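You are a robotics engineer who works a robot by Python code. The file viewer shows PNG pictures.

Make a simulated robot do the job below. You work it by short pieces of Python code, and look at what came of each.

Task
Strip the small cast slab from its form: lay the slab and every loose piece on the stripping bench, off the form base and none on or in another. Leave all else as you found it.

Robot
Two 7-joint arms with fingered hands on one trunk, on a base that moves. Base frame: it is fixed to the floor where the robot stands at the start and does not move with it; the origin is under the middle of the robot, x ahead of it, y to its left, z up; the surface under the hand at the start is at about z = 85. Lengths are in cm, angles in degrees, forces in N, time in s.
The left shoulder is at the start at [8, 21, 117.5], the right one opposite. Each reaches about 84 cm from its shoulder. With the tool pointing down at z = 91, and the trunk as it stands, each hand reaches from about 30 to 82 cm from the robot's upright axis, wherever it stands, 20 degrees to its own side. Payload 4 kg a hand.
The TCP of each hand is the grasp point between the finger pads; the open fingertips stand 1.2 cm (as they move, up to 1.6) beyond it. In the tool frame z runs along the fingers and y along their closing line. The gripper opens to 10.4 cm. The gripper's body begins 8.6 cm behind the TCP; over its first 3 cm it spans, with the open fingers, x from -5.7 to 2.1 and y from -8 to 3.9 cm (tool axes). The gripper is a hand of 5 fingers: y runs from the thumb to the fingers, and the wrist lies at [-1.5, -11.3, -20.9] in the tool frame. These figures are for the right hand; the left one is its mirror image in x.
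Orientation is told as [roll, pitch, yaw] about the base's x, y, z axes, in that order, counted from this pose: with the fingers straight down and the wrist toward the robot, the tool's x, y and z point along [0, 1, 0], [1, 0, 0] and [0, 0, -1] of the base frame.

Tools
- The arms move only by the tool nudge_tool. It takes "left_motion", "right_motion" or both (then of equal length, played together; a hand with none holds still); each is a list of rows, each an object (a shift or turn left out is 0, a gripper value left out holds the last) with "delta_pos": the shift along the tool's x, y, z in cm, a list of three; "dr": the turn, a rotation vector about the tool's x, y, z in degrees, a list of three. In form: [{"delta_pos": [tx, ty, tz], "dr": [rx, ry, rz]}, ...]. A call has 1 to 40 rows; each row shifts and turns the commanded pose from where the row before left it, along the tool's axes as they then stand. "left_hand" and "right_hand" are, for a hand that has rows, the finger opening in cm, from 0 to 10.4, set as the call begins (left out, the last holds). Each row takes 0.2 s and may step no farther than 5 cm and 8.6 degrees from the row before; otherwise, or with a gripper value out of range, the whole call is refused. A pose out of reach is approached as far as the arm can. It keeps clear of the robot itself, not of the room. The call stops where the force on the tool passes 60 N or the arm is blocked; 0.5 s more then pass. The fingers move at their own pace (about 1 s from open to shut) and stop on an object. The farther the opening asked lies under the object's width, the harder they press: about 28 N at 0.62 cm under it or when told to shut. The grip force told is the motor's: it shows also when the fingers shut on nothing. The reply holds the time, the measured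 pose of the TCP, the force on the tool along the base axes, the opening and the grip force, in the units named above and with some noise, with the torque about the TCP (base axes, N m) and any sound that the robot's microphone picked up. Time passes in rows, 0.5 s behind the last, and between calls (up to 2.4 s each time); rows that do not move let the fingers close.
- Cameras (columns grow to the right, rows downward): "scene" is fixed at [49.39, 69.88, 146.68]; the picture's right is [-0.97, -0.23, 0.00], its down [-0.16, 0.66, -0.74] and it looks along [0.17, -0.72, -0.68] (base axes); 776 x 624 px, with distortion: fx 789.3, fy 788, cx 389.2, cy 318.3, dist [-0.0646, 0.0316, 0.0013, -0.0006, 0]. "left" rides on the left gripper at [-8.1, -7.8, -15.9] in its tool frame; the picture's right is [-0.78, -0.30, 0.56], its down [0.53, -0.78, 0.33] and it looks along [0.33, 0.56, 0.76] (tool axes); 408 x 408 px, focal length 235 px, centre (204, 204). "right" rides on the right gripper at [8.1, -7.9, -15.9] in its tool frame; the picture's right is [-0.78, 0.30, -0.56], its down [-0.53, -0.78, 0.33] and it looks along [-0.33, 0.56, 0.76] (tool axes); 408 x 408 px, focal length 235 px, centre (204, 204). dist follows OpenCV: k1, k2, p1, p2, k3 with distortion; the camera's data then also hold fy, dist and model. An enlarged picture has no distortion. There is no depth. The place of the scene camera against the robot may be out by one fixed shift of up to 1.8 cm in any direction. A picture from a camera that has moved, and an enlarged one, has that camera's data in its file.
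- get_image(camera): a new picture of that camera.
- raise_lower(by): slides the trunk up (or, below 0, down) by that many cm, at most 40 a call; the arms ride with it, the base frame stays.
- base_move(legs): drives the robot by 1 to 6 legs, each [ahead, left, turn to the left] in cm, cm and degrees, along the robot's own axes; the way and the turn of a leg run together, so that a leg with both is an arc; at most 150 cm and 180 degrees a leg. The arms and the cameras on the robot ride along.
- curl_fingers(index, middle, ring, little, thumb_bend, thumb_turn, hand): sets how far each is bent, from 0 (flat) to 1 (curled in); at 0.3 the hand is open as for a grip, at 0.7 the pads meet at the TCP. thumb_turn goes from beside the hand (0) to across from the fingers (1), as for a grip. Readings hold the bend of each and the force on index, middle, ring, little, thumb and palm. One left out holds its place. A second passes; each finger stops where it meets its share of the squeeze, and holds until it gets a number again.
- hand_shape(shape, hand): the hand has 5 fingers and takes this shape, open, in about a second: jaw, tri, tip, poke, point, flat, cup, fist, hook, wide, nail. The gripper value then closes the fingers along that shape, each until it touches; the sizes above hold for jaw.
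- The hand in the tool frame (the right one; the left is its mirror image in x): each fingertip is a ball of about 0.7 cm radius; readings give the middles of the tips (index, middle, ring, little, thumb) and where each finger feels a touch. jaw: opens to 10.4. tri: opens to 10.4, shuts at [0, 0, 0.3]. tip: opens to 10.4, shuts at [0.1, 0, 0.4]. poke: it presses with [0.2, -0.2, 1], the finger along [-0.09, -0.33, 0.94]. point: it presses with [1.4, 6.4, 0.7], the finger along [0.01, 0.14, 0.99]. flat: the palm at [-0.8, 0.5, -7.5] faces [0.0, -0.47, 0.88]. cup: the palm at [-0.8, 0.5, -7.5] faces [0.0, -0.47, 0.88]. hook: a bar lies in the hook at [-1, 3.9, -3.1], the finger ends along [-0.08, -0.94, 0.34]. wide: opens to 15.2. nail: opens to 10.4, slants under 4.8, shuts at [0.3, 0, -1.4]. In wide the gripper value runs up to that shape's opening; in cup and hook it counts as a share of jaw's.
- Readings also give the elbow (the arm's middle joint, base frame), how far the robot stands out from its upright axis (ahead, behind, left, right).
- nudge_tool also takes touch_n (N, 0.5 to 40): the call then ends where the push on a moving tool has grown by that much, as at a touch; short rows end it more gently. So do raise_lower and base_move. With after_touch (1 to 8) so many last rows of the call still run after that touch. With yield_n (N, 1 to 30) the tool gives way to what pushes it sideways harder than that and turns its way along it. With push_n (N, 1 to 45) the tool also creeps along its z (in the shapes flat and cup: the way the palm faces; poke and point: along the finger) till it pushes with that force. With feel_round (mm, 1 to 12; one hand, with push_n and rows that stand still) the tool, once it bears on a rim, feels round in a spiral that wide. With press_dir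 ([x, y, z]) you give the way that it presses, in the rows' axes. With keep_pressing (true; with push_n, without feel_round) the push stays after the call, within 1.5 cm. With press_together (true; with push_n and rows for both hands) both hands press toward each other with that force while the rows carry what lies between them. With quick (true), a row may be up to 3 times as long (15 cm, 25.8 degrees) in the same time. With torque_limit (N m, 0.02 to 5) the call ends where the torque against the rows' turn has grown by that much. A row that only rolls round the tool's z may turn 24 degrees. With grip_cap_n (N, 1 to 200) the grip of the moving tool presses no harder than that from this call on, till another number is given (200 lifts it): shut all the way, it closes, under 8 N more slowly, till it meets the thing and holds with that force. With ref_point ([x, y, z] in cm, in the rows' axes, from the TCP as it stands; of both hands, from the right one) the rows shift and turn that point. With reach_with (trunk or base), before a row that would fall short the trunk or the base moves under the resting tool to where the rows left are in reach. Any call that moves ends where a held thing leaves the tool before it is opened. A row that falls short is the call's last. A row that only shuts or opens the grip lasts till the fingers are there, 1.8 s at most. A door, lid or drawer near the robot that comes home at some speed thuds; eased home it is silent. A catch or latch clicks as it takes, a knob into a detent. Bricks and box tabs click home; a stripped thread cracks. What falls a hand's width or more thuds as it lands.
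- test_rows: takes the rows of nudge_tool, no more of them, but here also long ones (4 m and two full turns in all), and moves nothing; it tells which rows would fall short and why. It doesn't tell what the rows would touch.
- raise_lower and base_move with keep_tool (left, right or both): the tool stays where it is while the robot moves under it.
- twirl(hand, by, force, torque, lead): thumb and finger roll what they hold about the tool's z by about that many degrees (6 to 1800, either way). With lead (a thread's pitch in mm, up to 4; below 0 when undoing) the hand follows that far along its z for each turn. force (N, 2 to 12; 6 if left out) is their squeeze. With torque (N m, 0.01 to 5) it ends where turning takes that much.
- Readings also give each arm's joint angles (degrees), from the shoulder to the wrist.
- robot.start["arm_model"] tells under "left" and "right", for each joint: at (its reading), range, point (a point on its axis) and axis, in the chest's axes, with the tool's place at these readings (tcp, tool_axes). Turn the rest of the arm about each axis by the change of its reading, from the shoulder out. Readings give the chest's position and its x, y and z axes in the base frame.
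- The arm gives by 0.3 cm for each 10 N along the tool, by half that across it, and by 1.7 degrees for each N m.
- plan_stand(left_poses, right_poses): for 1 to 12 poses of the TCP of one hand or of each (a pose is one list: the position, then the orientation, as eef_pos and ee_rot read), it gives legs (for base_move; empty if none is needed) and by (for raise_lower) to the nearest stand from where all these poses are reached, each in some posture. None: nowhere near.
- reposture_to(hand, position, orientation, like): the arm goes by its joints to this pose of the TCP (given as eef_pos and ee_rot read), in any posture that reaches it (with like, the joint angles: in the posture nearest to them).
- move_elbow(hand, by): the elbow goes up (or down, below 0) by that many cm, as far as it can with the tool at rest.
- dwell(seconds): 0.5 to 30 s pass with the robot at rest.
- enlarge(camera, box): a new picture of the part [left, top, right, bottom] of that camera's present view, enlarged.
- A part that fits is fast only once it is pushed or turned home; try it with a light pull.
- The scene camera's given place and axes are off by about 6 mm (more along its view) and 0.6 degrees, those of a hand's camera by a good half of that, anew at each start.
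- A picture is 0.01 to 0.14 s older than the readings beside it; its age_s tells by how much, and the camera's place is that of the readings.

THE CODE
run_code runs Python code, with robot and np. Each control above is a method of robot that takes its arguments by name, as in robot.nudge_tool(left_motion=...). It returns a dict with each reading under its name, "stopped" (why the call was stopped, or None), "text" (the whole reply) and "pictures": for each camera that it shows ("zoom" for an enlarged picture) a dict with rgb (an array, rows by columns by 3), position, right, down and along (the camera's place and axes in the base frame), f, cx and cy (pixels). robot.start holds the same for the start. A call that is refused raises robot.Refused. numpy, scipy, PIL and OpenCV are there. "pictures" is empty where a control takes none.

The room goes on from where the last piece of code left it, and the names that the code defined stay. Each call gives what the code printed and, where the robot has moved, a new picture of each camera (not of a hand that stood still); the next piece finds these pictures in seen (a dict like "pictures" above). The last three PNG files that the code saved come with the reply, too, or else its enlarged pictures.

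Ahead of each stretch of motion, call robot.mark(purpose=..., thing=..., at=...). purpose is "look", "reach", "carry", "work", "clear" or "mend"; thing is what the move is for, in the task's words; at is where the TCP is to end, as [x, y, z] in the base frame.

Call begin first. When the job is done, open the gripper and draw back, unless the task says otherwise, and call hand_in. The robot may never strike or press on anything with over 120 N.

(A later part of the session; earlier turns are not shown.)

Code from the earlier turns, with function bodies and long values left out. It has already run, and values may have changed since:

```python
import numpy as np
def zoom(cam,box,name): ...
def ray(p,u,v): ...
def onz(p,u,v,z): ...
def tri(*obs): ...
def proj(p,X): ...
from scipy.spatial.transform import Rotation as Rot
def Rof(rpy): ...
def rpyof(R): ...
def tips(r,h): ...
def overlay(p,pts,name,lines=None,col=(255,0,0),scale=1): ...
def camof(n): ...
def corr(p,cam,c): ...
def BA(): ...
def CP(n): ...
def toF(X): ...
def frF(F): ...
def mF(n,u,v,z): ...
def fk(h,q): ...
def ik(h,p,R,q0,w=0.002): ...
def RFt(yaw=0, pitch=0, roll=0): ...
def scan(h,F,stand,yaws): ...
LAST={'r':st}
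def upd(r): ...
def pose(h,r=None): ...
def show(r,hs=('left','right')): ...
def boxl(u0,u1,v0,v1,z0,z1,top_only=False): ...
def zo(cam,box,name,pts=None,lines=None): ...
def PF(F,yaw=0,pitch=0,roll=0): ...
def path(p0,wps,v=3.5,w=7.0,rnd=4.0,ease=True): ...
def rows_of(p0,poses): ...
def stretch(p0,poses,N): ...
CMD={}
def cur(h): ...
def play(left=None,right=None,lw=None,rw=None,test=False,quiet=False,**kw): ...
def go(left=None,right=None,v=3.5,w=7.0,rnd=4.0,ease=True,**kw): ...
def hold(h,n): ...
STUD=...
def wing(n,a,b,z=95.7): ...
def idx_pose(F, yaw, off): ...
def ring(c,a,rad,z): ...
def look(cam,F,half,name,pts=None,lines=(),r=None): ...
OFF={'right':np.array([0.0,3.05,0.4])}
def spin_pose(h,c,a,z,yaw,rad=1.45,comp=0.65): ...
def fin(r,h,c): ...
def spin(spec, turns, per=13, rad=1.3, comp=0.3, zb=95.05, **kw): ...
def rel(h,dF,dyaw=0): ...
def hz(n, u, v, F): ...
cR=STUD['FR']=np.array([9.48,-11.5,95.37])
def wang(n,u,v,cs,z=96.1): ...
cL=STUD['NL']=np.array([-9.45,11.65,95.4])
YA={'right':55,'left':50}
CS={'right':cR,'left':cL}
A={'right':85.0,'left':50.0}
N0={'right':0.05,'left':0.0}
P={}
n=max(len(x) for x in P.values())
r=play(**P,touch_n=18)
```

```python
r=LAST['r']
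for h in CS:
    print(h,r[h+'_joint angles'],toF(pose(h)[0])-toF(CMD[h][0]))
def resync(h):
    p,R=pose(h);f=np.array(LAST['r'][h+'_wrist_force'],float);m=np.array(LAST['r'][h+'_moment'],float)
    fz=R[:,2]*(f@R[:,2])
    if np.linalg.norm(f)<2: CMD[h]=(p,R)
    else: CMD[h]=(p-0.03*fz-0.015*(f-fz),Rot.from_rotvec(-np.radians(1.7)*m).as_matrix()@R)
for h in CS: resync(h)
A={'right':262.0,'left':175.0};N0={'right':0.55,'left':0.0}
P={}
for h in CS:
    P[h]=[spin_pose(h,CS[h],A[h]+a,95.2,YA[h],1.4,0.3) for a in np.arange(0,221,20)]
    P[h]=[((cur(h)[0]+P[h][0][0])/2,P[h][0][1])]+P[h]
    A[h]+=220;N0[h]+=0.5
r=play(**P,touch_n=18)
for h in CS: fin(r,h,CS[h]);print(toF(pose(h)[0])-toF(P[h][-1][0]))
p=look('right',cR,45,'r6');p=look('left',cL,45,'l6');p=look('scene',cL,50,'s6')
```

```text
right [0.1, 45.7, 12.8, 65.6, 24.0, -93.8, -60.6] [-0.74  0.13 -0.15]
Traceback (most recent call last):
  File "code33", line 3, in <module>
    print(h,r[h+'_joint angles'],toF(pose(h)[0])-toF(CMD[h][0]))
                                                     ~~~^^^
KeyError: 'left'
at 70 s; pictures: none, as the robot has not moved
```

```python
print(r['left_joint angles'],r['left_elbow'])
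def resync(h):
    p,R=pose(h);f=np.array(LAST['r'][h+'_wrist_force'],float);m=np.array(LAST['r'][h+'_moment'],float)
    fz=R[:,2]*(f@R[:,2])
    if np.linalg.norm(f)<2: CMD[h]=(p,R)
    else: CMD[h]=(p-0.03*fz-0.015*(f-fz),Rot.from_rotvec(-np.radians(1.7)*m).as_matrix()@R)
for h in CS: resync(h)
A={'right':262.0,'left':175.0};N0={'right':0.55,'left':0.0}
P={}
for h in CS:
    P[h]=[spin_pose(h,CS[h],A[h]+a,95.2,YA[h],1.4,0.3) for a in np.arange(0,221,20)]
    P[h]=[((cur(h)[0]+P[h][0][0])/2,P[h][0][1])]+P[h]
    A[h]+=220;N0[h]+=0.5
r=play(**P,touch_n=18)
for h in CS: fin(r,h,CS[h]);print(toF(pose(h)[0])-toF(P[h][-1][0]))
p=look('right',cR,45,'r6');p=look('left',cL,45,'l6');p=look('scene',cL,50,'s6')
```

```text
[-53.1, 20.9, 14.6, 104.3, -47.9, -115.3, 65.0] [23.47, 26.56, 97.87]
t 72.2 stopped: stopped in row 8 (left hand): the force on the tool changed by as much as was asked; the commanded pose now lies on the row's line, as far along as the tool got
left F [-13.63   7.71  95.54] rot [ 1.    0.3  54.77] f [-10.1    8.84   3.1 ] m [ 0.14 -0.06  0.76] w 8.73 g 0.0 ff [19.3, 0.0, 0.0, 0.1, 0.0, 0.1]
right F [  8.12 -15.82  95.88] rot [-0.2  -0.3  54.87] f [-0.13 -0.99  0.5 ] m [ 0.04 -0.01 -0.03] w 8.7 g 0.1 ff [0.1, 0.0, 0.0, 0.0, 0.0, 0.0]
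left joints allow a turn about the tool's z of: [290.0, -130.0] | right joints allow a turn about the tool's z of: [160.0, -50.0] | stopped in row 8 (left hand): the force on the tool changed by as much as was asked; the commanded pose now lies on the row's line, as far along as the tool got
right tip tool [0.05, 5.19, 0.38] r 1.59 ang 358 dz 0.16
[ 2.27 -1.39  0.28]
left tip tool [-0.08, 5.03, 0.35] r 1.23 ang 174 dz -0.24
[-2.14 -0.94 -0.06]
at 72 s; pictures: scene, right, left, r6.png, l6.png, s6.png
```

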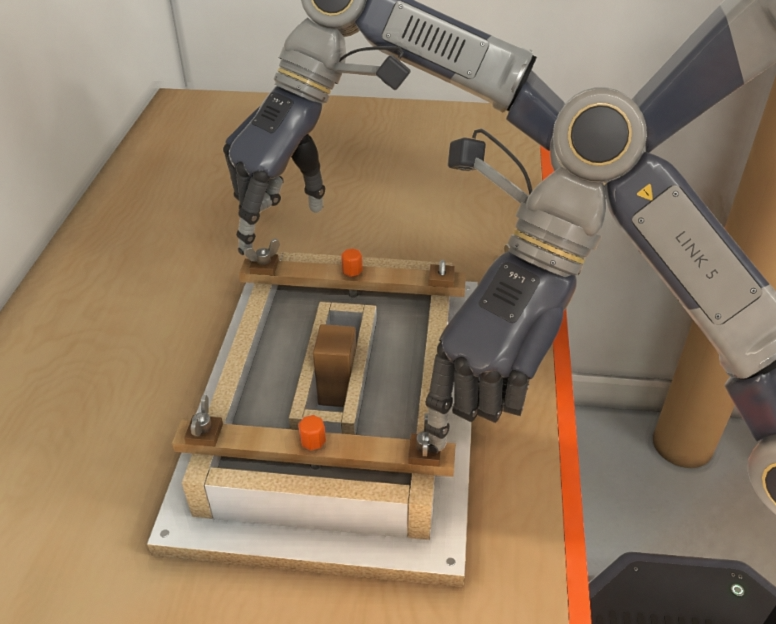

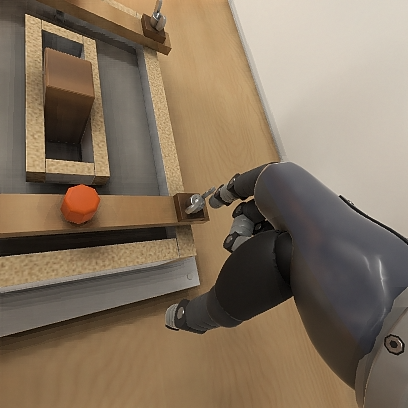

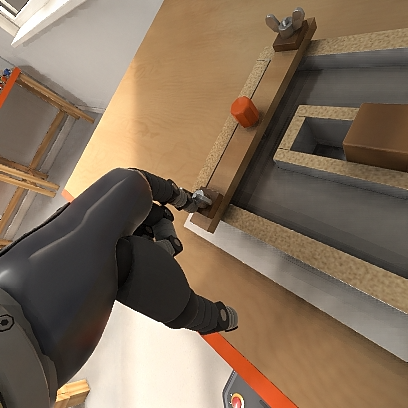

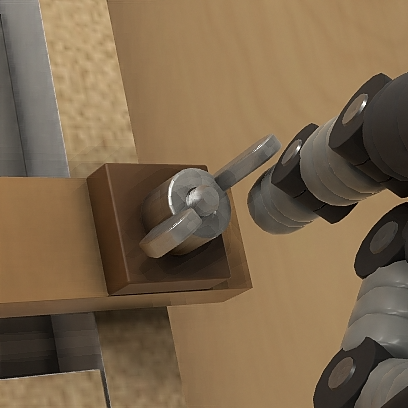

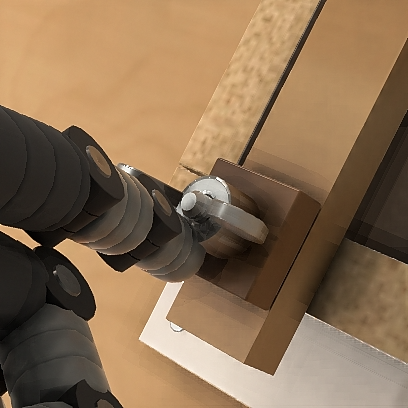

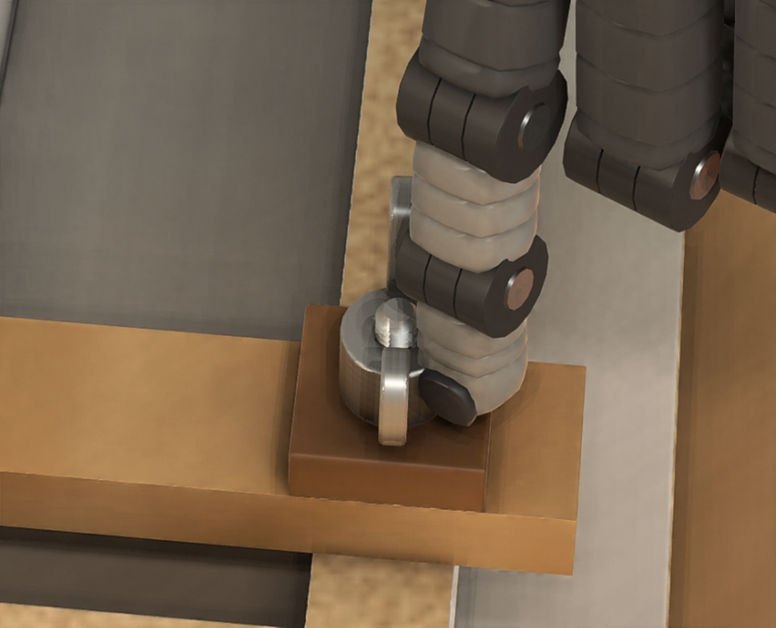

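```python
CMD.clear()
resync('right');CMD['left']=pose('left')
YA['left']=-10
def fpose(h,a,rad,z,yaw=None): return idx_pose(ring(CS[h],a,rad,z),YA[h] if yaw is None else yaw,OFF[h])
A['right']=358.0;N0['right']=0.8
def spin_list(h,turns,per=13,rad=1.35,comp=0.3,zb=95.15):
    n=int(round(turns*per))
    L=[spin_pose(h,CS[h],A[h]+360*turns*(i+1)/n,zb+0.1*(N0[h]+turns*(i+1)/n),YA[h],rad,comp) for i in range(n)]
    A[h]+=360*turns;N0[h]+=turns;return L
robot.mark(purpose='mend',thing='near left wing nut',at=list(fpose('left',35,1.7,95.2)[0]))
L=path(cur('left'),[fpose('left',172,2.3,95.6,52),fpose('left',170,2.0,97.8,42),fpose('left',25,2.0,97.8,-5),fpose('left',25,2.0,96.9)],v=1.2,w=6,rnd=1.0)
print(len(L))
r=play(left=L,right=spin_list('right',len(L)/13))
for h in CS: fin(r,h,CS[h])
print(r['left_joint angles'],toF(pose('left')[0])-toF(L[-1][0]),toF(pose('right')[0])-toF(CMD['right'][0]),A,N0)
pts=[frF(cL)]+list(tips(r,'left')[[0]])
p=look('left',cL,55,'l6',pts);p=look('scene',cR,40,'s7');p=look('scene',cL,50,'s6',pts)
```

```text
13
t 75.4 stopped: None
left F [-11.9   12.94  97.11] rot [ -0.4   -0.1  -12.33] f [ 0.09 -0.11 -1.3 ] m [0.   0.01 0.01] w 8.74 g 0.1 ff [0.0, 0.0, 0.0, 0.0, 0.0, 0.0]
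right F [  8.2  -15.75  95.71] rot [ 0.2   0.   54.97] f [-1.04 -2.48 -0.5 ] m [-0.   -0.02 -0.05] w 8.6 g 0.0 ff [2.2, 0.0, 0.0, 0.0, 0.1, 0.0]
left joints allow a turn about the tool's z of: [220.0, -210.0] | right joints allow a turn about the tool's z of: [160.0, -50.0]
right tip tool [-0.15, 5.11, 0.31] r 1.78 ang 355 dz 0.03
left tip tool [-0.04, 5.0, 0.43] r 2.43 ang 4 dz 1.29
[-34.9, 9.3, 26.7, 123.3, -0.6, -94.5, -5.5] [ 0.63 -0.41 -0.19] [ 0.09 -0.33 -0.02] {'right': 718.0, 'left': 395.0} {'right': 1.8, 'left': 0.5}
at 76 s; pictures: scene, left, l6.png, s7.png, s6.png
```

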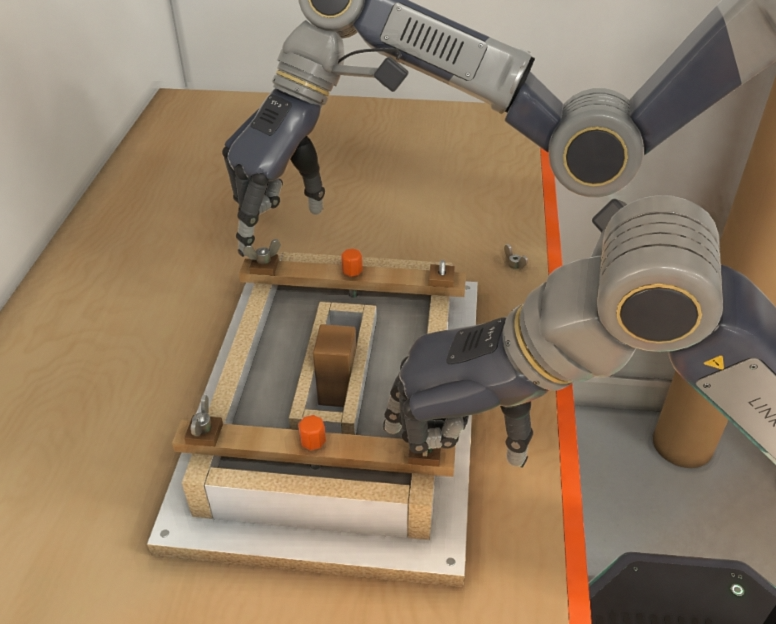

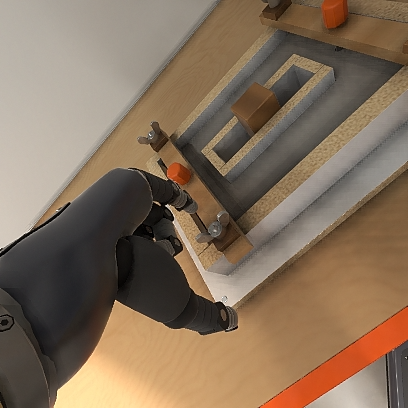

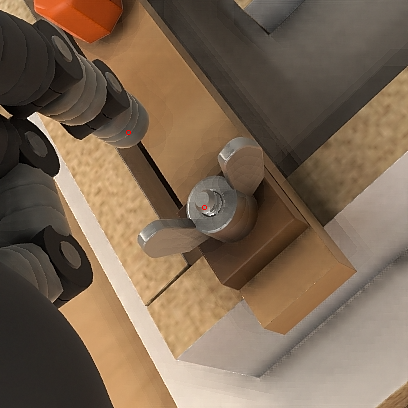

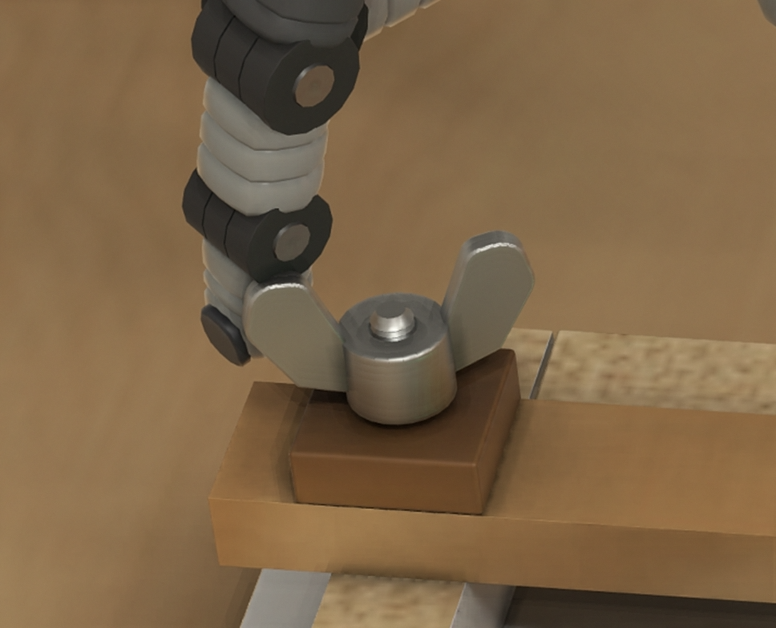

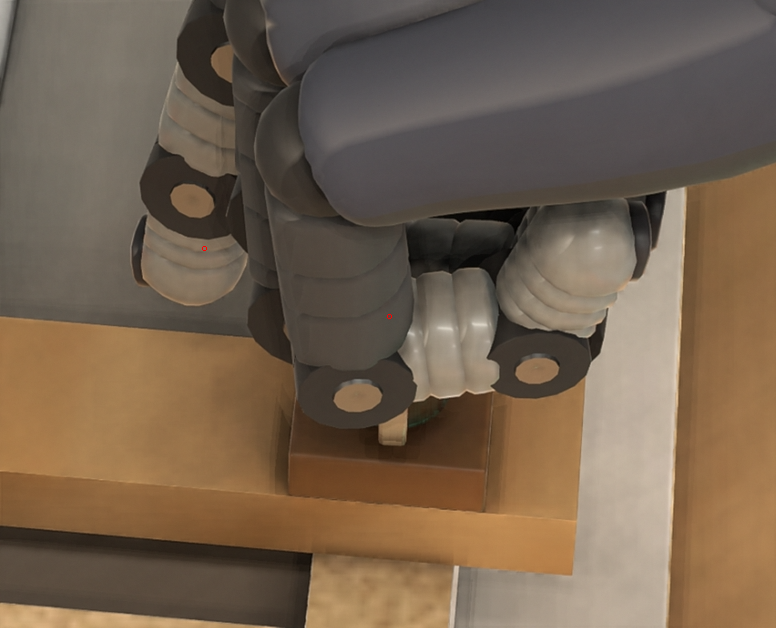

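```python
resync('left');resync('right')
cL=CS['left']=STUD['NL']=np.array([-9.52,11.6,95.4])
robot.mark(purpose='work',thing='far right and near left wing nuts',at=list(fpose('left',180,1.4,95.25)[0]))
L=[fpose('left',a,rr,z) for a,rr,z in [(12,2.25,96.25),(22,2.0,95.8),(32,1.75,95.4),(45,1.55,95.25)]]+[fpose('left',a,1.4,95.25) for a in np.arange(60,181,15)]
r=play(left=L,right=spin_list('right',len(L)/18,per=18),touch_n=22)
for h in CS: fin(r,h,CS[h])
print(r['left_joint angles'],toF(pose('left')[0])-toF(L[-1][0]),A,N0)
p=look('left',cL,55,'l6');p=look('scene',cR,40,'s7');p=look('scene',cL,50,'s6')
```

```text
t 79.0 stopped: None
left F [-16.02  12.33  95.65] rot [ 0.2   0.   -9.83] f [-4.86 -0.15  1.3 ] m [-0.01 -0.04 -0.03] w 8.34 g 0.0 ff [5.3, 0.0, 0.1, 0.0, 0.0, 0.1]
right F [  6.08 -16.41  95.77] rot [ 0.2   0.1  55.77] f [-3.72  1.61  0.5 ] m [0.01 0.02 0.21] w 8.53 g 0.1 ff [3.6, 0.0, 0.0, 0.0, 0.0, 0.0]
left joints allow a turn about the tool's z of: [60.0, -60.0] | right joints allow a turn about the tool's z of: [170.0, -60.0]
right tip tool [0.22, 4.54, 0.53] r 1.46 ang 225 dz -0.14
left tip tool [-0.09, 3.71, 0.64] r 2.86 ang 180 dz -0.39
[-38.9, -1.4, 22.7, 129.2, -3.4, -91.1, 5.1] [-0.21 -0.13  0.  ] {'right': 978.0, 'left': 395.0} {'right': 2.522222222222222, 'left': 0.5}
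at 79 s; pictures: scene, right, left, l6.png, s7.png, s6.png
```

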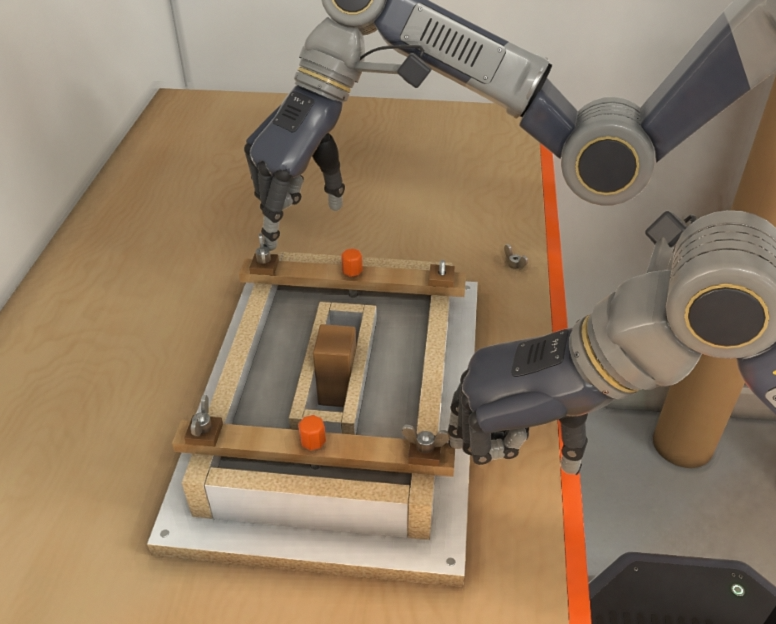

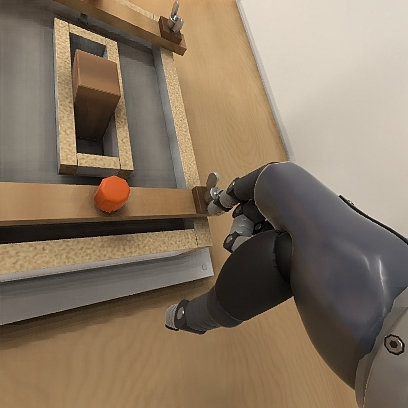

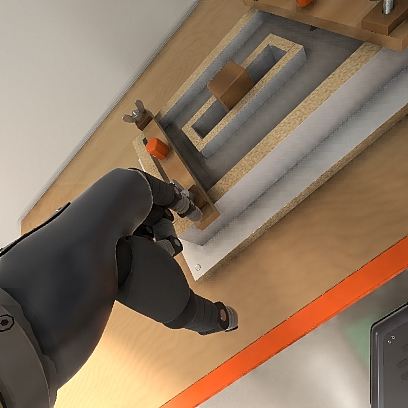

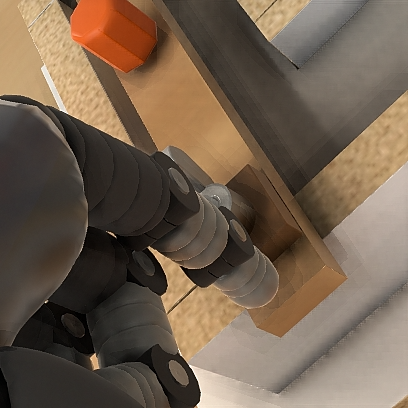

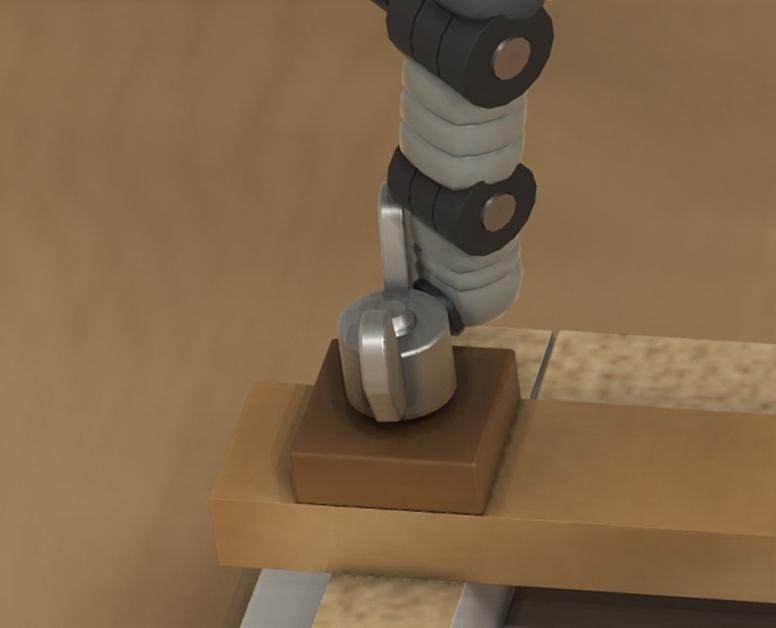

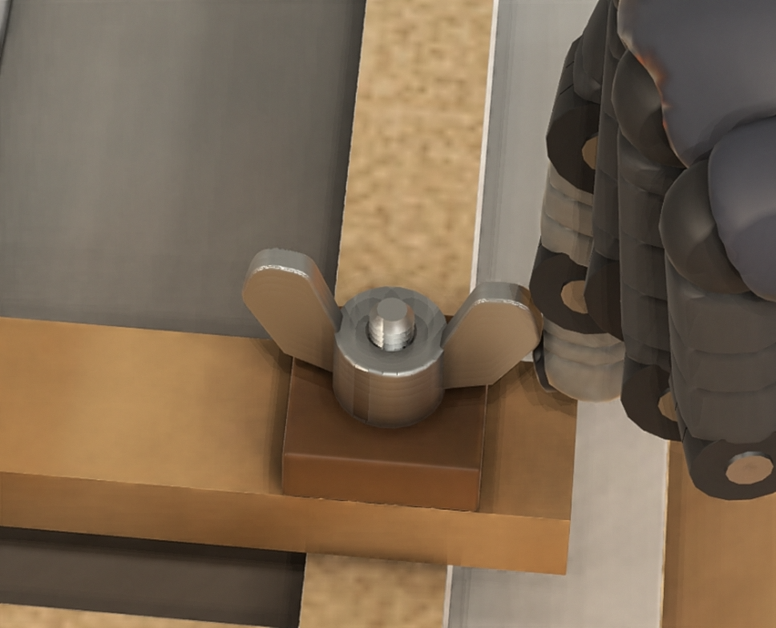

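```python
robot.mark(purpose='work',thing='far right and near left wing nuts',at=list(fpose('left',225,1.4,95.4)[0]))
A['left']=300.0;N0['left']=0.2
L=[fpose('left',a,rr,95.2) for a,rr in [(182,2.4),(195,2.9),(220,2.6),(250,1.9),(275,1.5)]]+spin_list('left',(285+360)/360,per=13,rad=1.3)
Rr=spin_list('right',(720+32)/360,per=len(L)/2.089,rad=1.3)
r=play(left=L,right=Rr)
for h in CS: fin(r,h,CS[h])
print(A,N0)
p=look('right',cR,45,'r6');p=look('scene',cR,40,'s7');p=look('scene',cL,50,'s6')
```

```text
t 85.6 stopped: None
left F [-15.36  11.79  95.74] rot [ 0.2  -0.2  -9.33] f [-1.53  2.12  0.4 ] m [ 0.02 -0.01  0.12] w 8.53 g 0.0 ff [2.6, 0.1, 0.0, 0.0, 0.0, 0.0]
right F [  6.25 -15.52  96.23] rot [ 0.7  -0.4  57.17] f [-15.93  10.54   5.5 ] m [ 0.3  -0.02  0.97] w 8.74 g 0.0 ff [22.0, 0.1, 0.0, 0.0, 0.0, 0.0]
left joints allow a turn about the tool's z of: [60.0, -210.0] | right joints allow a turn about the tool's z of: [170.0, -60.0]
right tip tool [0.74, 4.78, 0.47] r 1.32 ang 162 dz 0.43
left tip tool [-0.1, 4.31, 0.49] r 1.71 ang 201 dz -0.14
{'right': 1730.0, 'left': 945.0} {'right': 4.611111111111111, 'left': 1.9916666666666667}
at 86 s; pictures: scene, right, left, r6.png, s7.png, s6.png
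```

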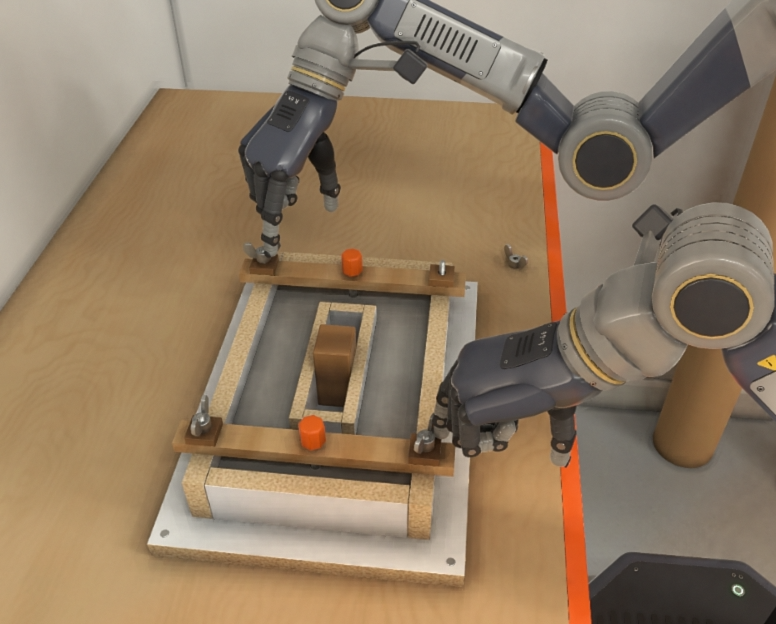

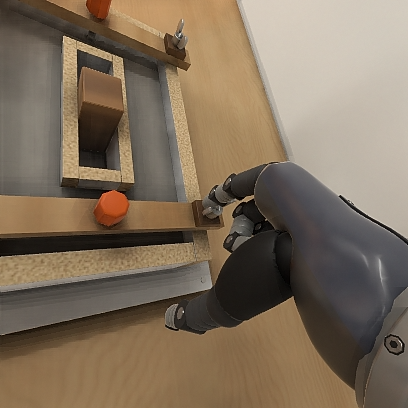

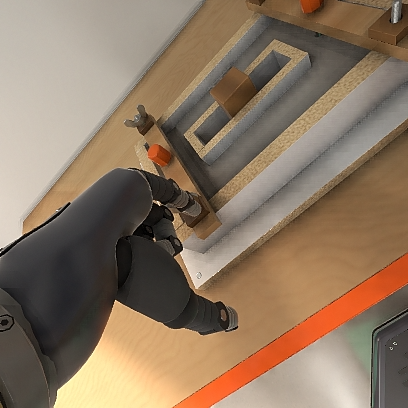

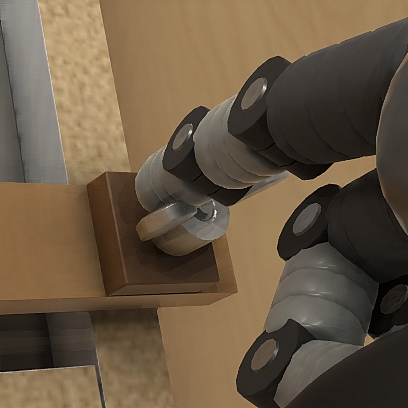

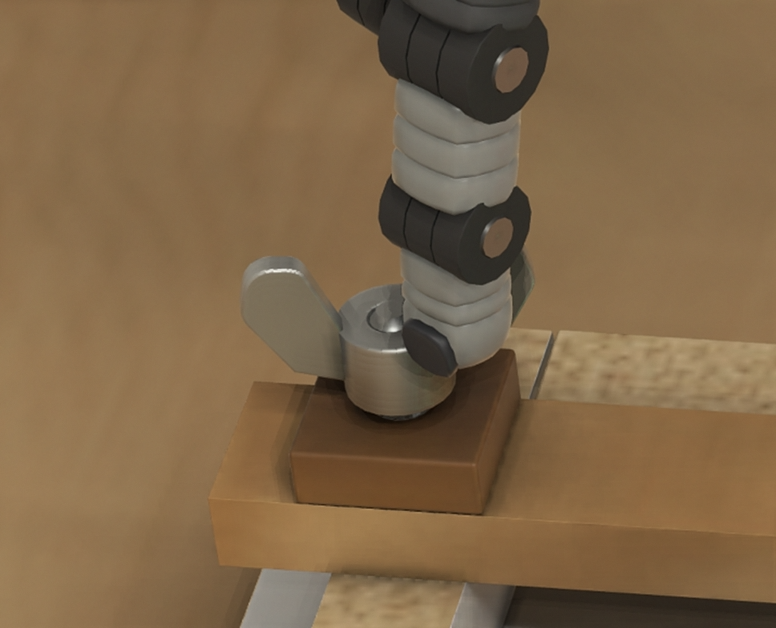

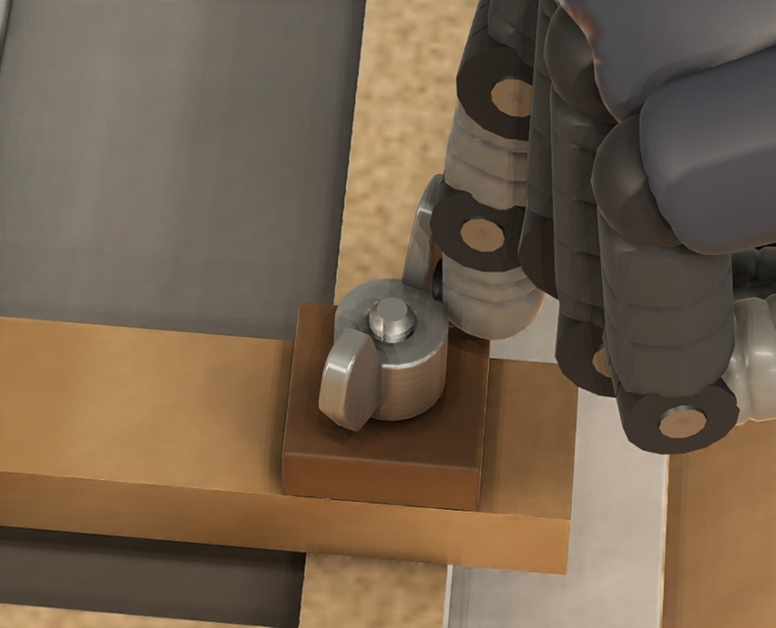

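```python
CMD['right']=Rr[-1]
Rr=[spin_pose('right',cR,a,95.55,55,rr,0.0) for a,rr in [(250,1.2),(210,1.4),(175,1.8),(170,1.85)]]+[spin_pose('right',cR,a,95.55,55,1.8,0.2) for a in np.arange(190,291,20)]
L=spin_list('left',len(Rr)/13,rad=1.45)
r=play(left=L,right=Rr)
for h in CS: fin(r,h,CS[h]);print(toF(pose(h)[0])-toF({'left':L,'right':Rr}[h][-1][0]))
print(A,N0)
p=look('right',cR,45,'r6');p=look('scene',cR,40,'s7');p=look('scene',cL,50,'s6')
```

```text
t 88.5 stopped: None
left F [-15.44  13.4   95.74] rot [ 0.3  -0.2  -9.53] f [2.34 2.41 0.1 ] m [-0.01  0.02  0.15] w 8.58 g 0.1 ff [2.8, 0.0, 0.0, 0.1, 0.0, 0.1]
right F [  7.26 -17.04  96.05] rot [-0.1   0.2  54.87] f [-1.47 -1.92  0.8 ] m [-0.01  0.   -0.01] w 8.41 g 0.1 ff [2.7, 0.0, 0.1, 0.0, 0.1, 0.1]
left joints allow a turn about the tool's z of: [60.0, -60.0] | right joints allow a turn about the tool's z of: [170.0, -50.0]
right tip tool [-0.18, 4.8, 0.4] r 1.86 ang 292 dz 0.26
[-0.07  0.1   0.1 ]
left tip tool [0.12, 5.12, 0.29] r 1.37 ang 129 dz 0.07
[-0.01  0.06 -0.09]
{'right': 1730.0, 'left': 1221.923076923077} {'right': 4.611111111111111, 'left': 2.760897435897436}
at 89 s; pictures: scene, right, left, r6.png, s7.png, s6.png
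```

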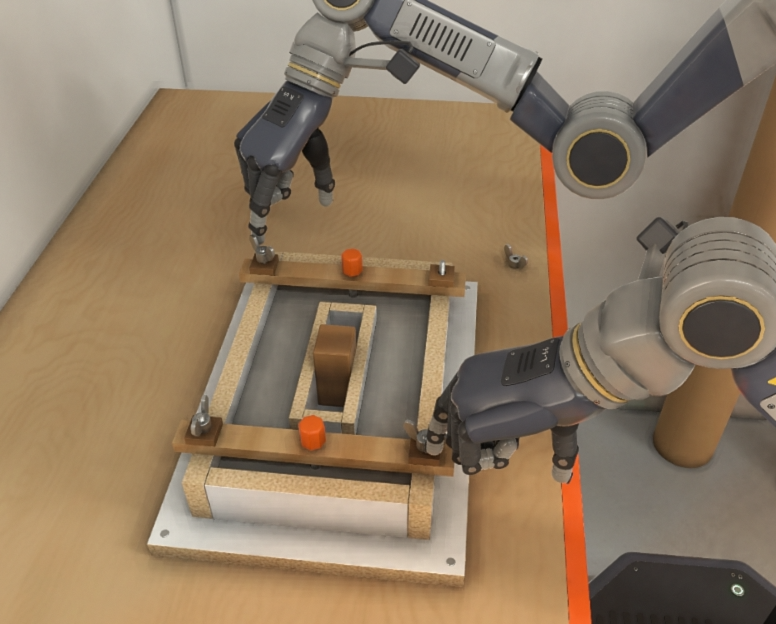

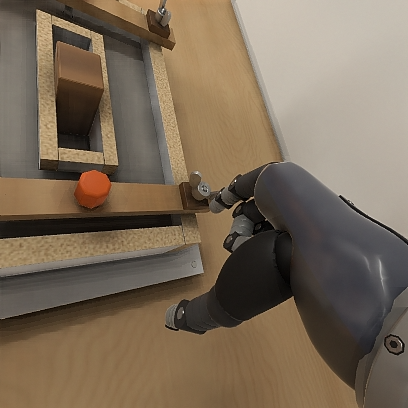

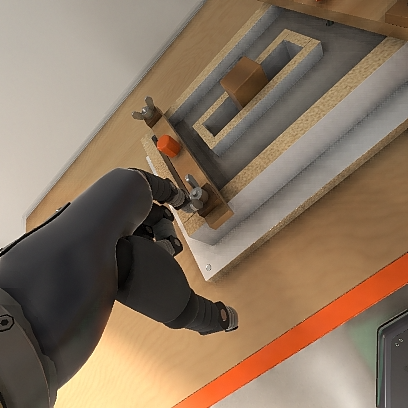

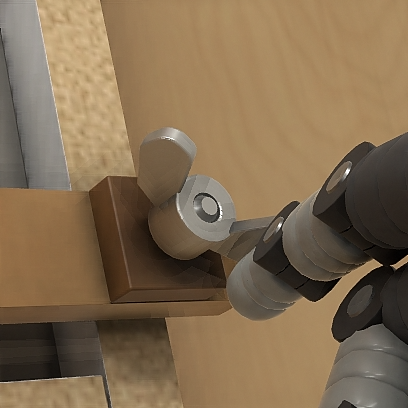

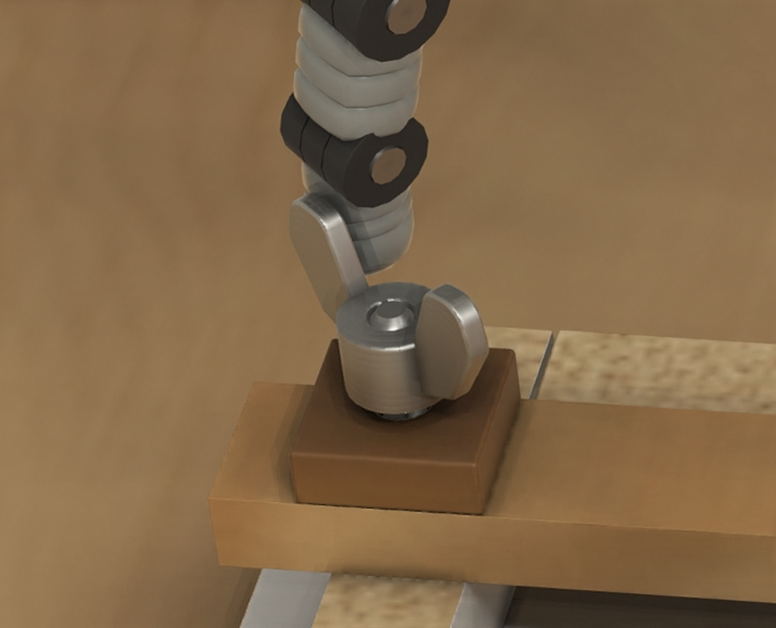

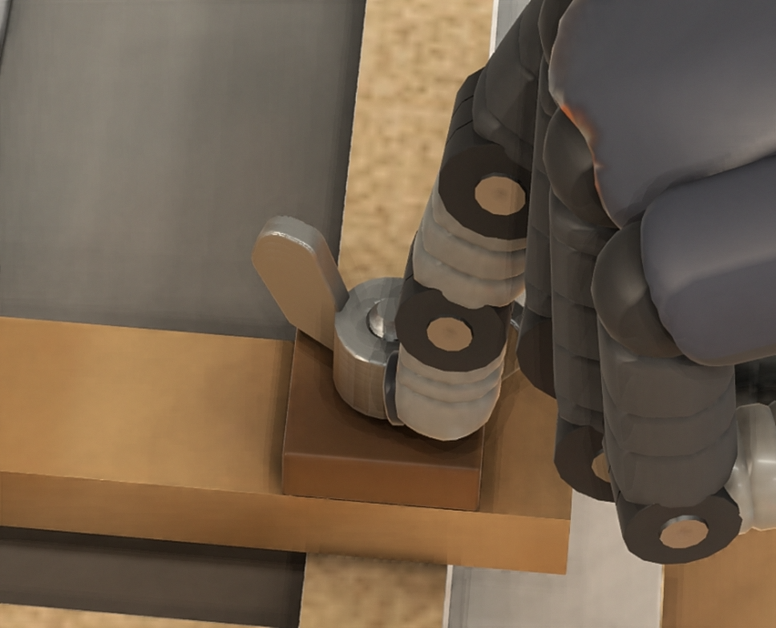

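```python
A['right']=290.0;N0['right']=3.7
Rr=spin_list('right',1,per=16,rad=1.65)
L=spin_list('left',(360+83)/360,per=13,rad=1.55)
r=play(left=L,right=Rr)
for h in CS: fin(r,h,CS[h]);print(toF(pose(h)[0])-toF({'left':L,'right':Rr}[h][-1][0]))
print(A,N0)
p=look('right',cR,45,'r6');p=look('scene',cR,40,'s7');p=look('scene',cL,50,'s6')
```

```text
t 93.0 stopped: None
left F [-15.37  11.41  95.94] rot [ 0.2   0.2  -9.73] f [-2.27  0.41 -0.5 ] m [-0.    0.06  0.02] w 8.55 g 0.0 ff [3.1, 0.1, 0.0, 0.0, 0.0, 0.1]
right F [  7.2  -16.61  96.16] rot [-0.1   0.1  54.87] f [-0.23 -0.98 -0.1 ] m [ 0.02 -0.01 -0.02] w 8.63 g 0.0 ff [0.1, 0.1, 0.1, 0.0, 0.0, 0.0]
left joints allow a turn about the tool's z of: [60.0, -210.0] | right joints allow a turn about the tool's z of: [170.0, -50.0]
right tip tool [0.01, 5.03, 0.5] r 1.16 ang 301 dz 0.28
[-0.14  0.31  0.14]
left tip tool [-0.29, 4.9, 0.34] r 1.69 ang 231 dz 0.18
[-0.16  0.09 -0.01]
{'right': 650.0, 'left': 1664.923076923077} {'right': 4.7, 'left': 3.9914529914529915}
at 93 s; pictures: scene, right, left, r6.png, s7.png, s6.png
```

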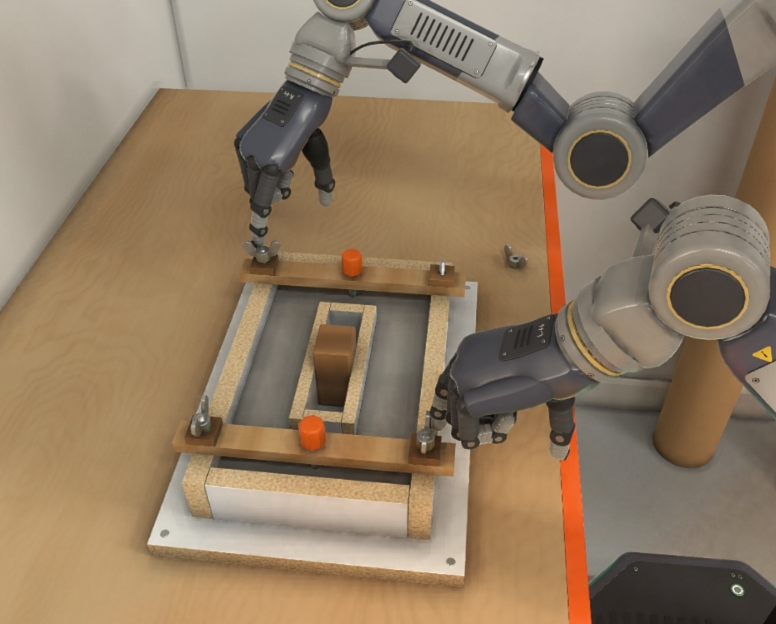

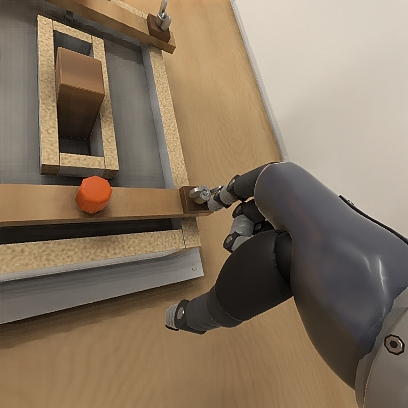

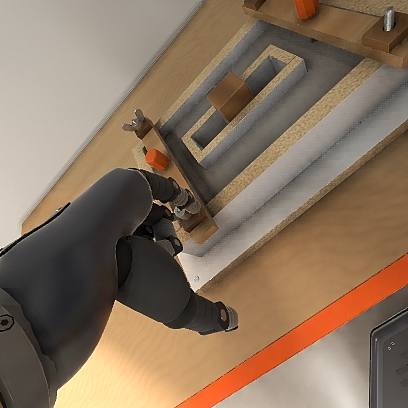

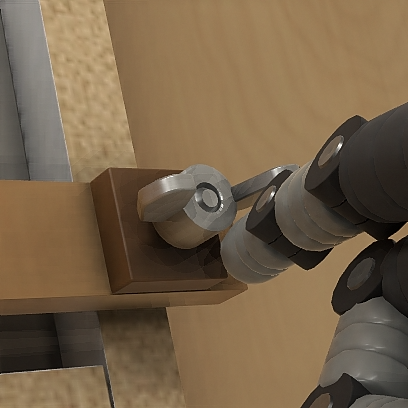

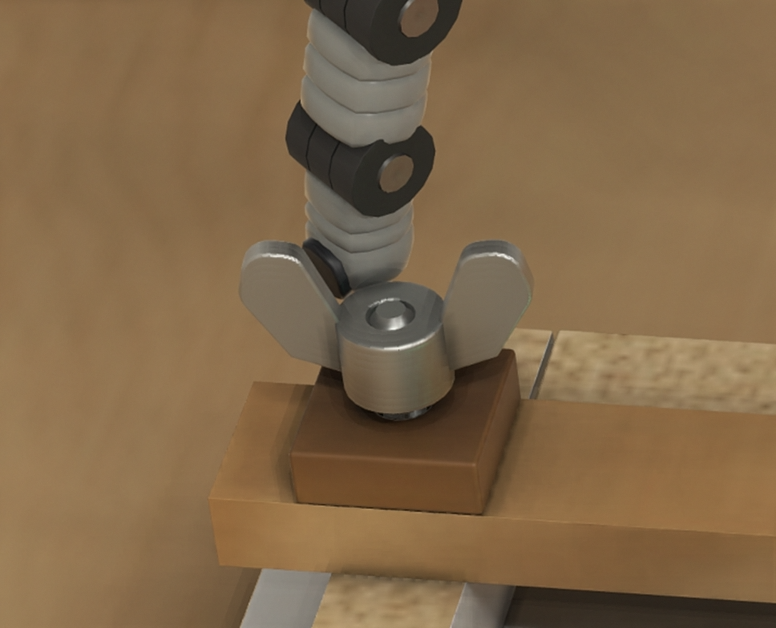

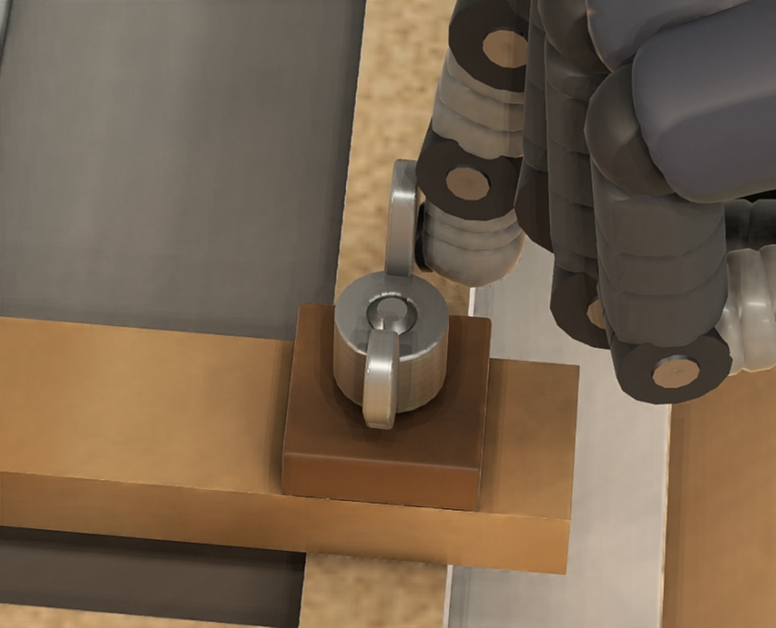

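```python
resync('right')
F0=toF(pose('right')[0])
L=spin_list('left',0.55,per=15,rad=1.6)
Rr=path(cur('right'),[PF(F0+[0,-0.3,2.3],55),PF([cR[0]-1,cR[1]-2,98.6],62)],v=1.0,rnd=1.2)
r=play(left=L,right=Rr)
fin(r,'left',cL)
p=look('scene',cL,50,'s6');p=look('left',cL,45,'l6')
```

```text
t 95.1 stopped: None
left F [-13.58  13.89  96.05] rot [ 0.1   0.1  -9.83] f [ 1.93 -0.67  0.3 ] m [-0.03 -0.01 -0.06] w 8.74 g 0.1 ff [2.3, 0.0, 0.1, 0.0, 0.1, 0.0]
right F [  8.5  -13.56  98.41] rot [-0.2  -0.1  61.87] f [ 0.   -0.71 -0.5 ] m [ 0.04 -0.04 -0.01] w 8.63 g 0.1 ff [0.0, 0.0, 0.1, 0.0, 0.1, 0.0]
left joints allow a turn about the tool's z of: [60.0, -210.0] | right joints allow a turn about the tool's z of: [170.0, -40.0]
left tip tool [-0.07, 5.14, 0.4] r 1.67 ang 54 dz 0.24
at 95 s; pictures: scene, right, left, s6.png, l6.png
```

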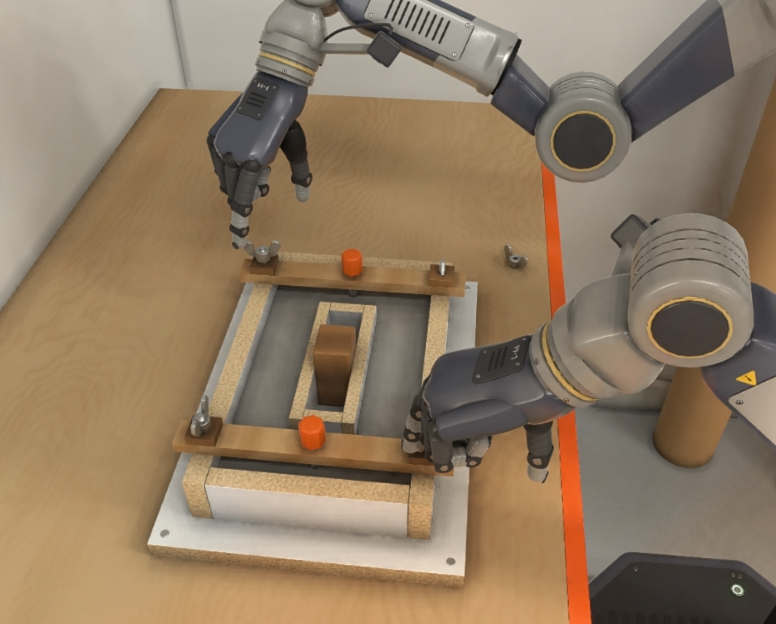

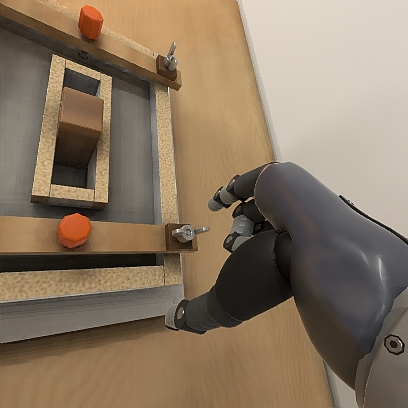

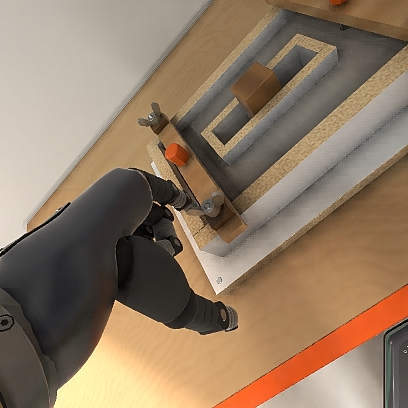

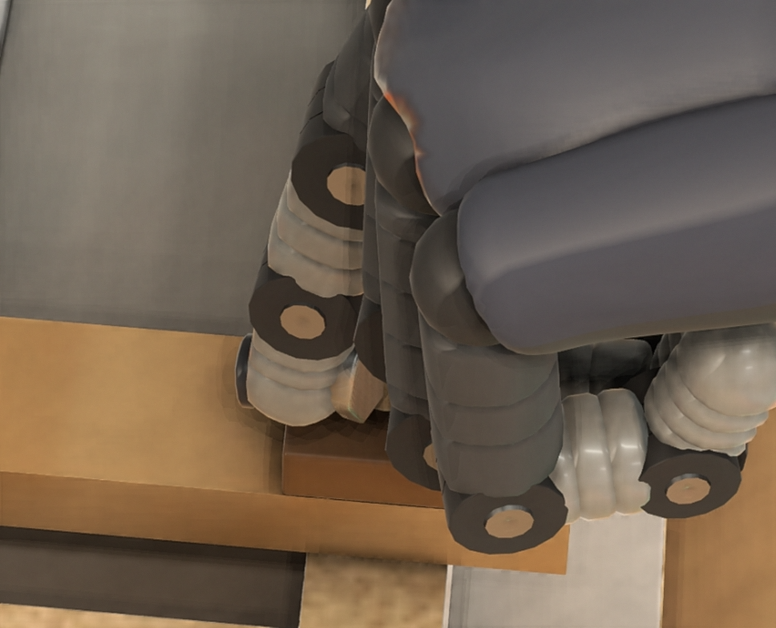

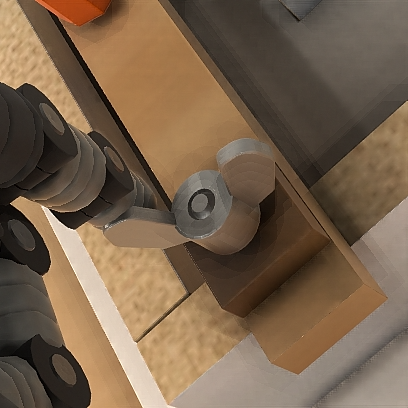

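```python
resync('right')
N0['left']=4.3
L=spin_list('left',350/360,per=14,rad=1.6,zb=95.1)
Rr=path(cur('right'),[PF([cR[0],cR[1],98.2],75),PF([cR[0],cR[1],95.45],78)],v=0.7,w=4,rnd=1.0)
robot.mark(purpose='reach',thing='far right and near left wing nuts',at=list(Rr[-1][0]))
r=play(left=L,right=Rr,rw=3.6)
fin(r,'left',cL);print(r['right_joint angles'])
p=look('right',cR,45,'r6');p=look('scene',cR,40,'s7');p=look('left',cL,45,'l6')
```

```text
t 98.5 stopped: None
left F [-13.46  13.67  96.17] rot [ 0.1  -0.   -9.83] f [-0.73 -0.2   0.7 ] m [ 0.    0.   -0.02] w 8.71 g 0.1 ff [0.2, 0.0, 0.1, 0.1, 0.0, 0.0]
right F [  9.53 -11.45  95.55] rot [ 0.2   0.2  78.27] f [-0.48  0.17  0.4 ] m [-0.01  0.   -0.03] w 3.39 g 0.1 ff [0.1, 0.1, 0.0, 0.0, 0.0, 0.0]
left joints allow a turn about the tool's z of: [60.0, -210.0] | right joints allow a turn about the tool's z of: [170.0, -20.0]
left tip tool [0.01, 5.01, 0.41] r 1.58 ang 51 dz 0.36
[-0.6, 60.7, 8.2, 38.2, 29.3, -92.6, -78.9]
at 99 s; pictures: scene, right, r6.png, s7.png, l6.png
```

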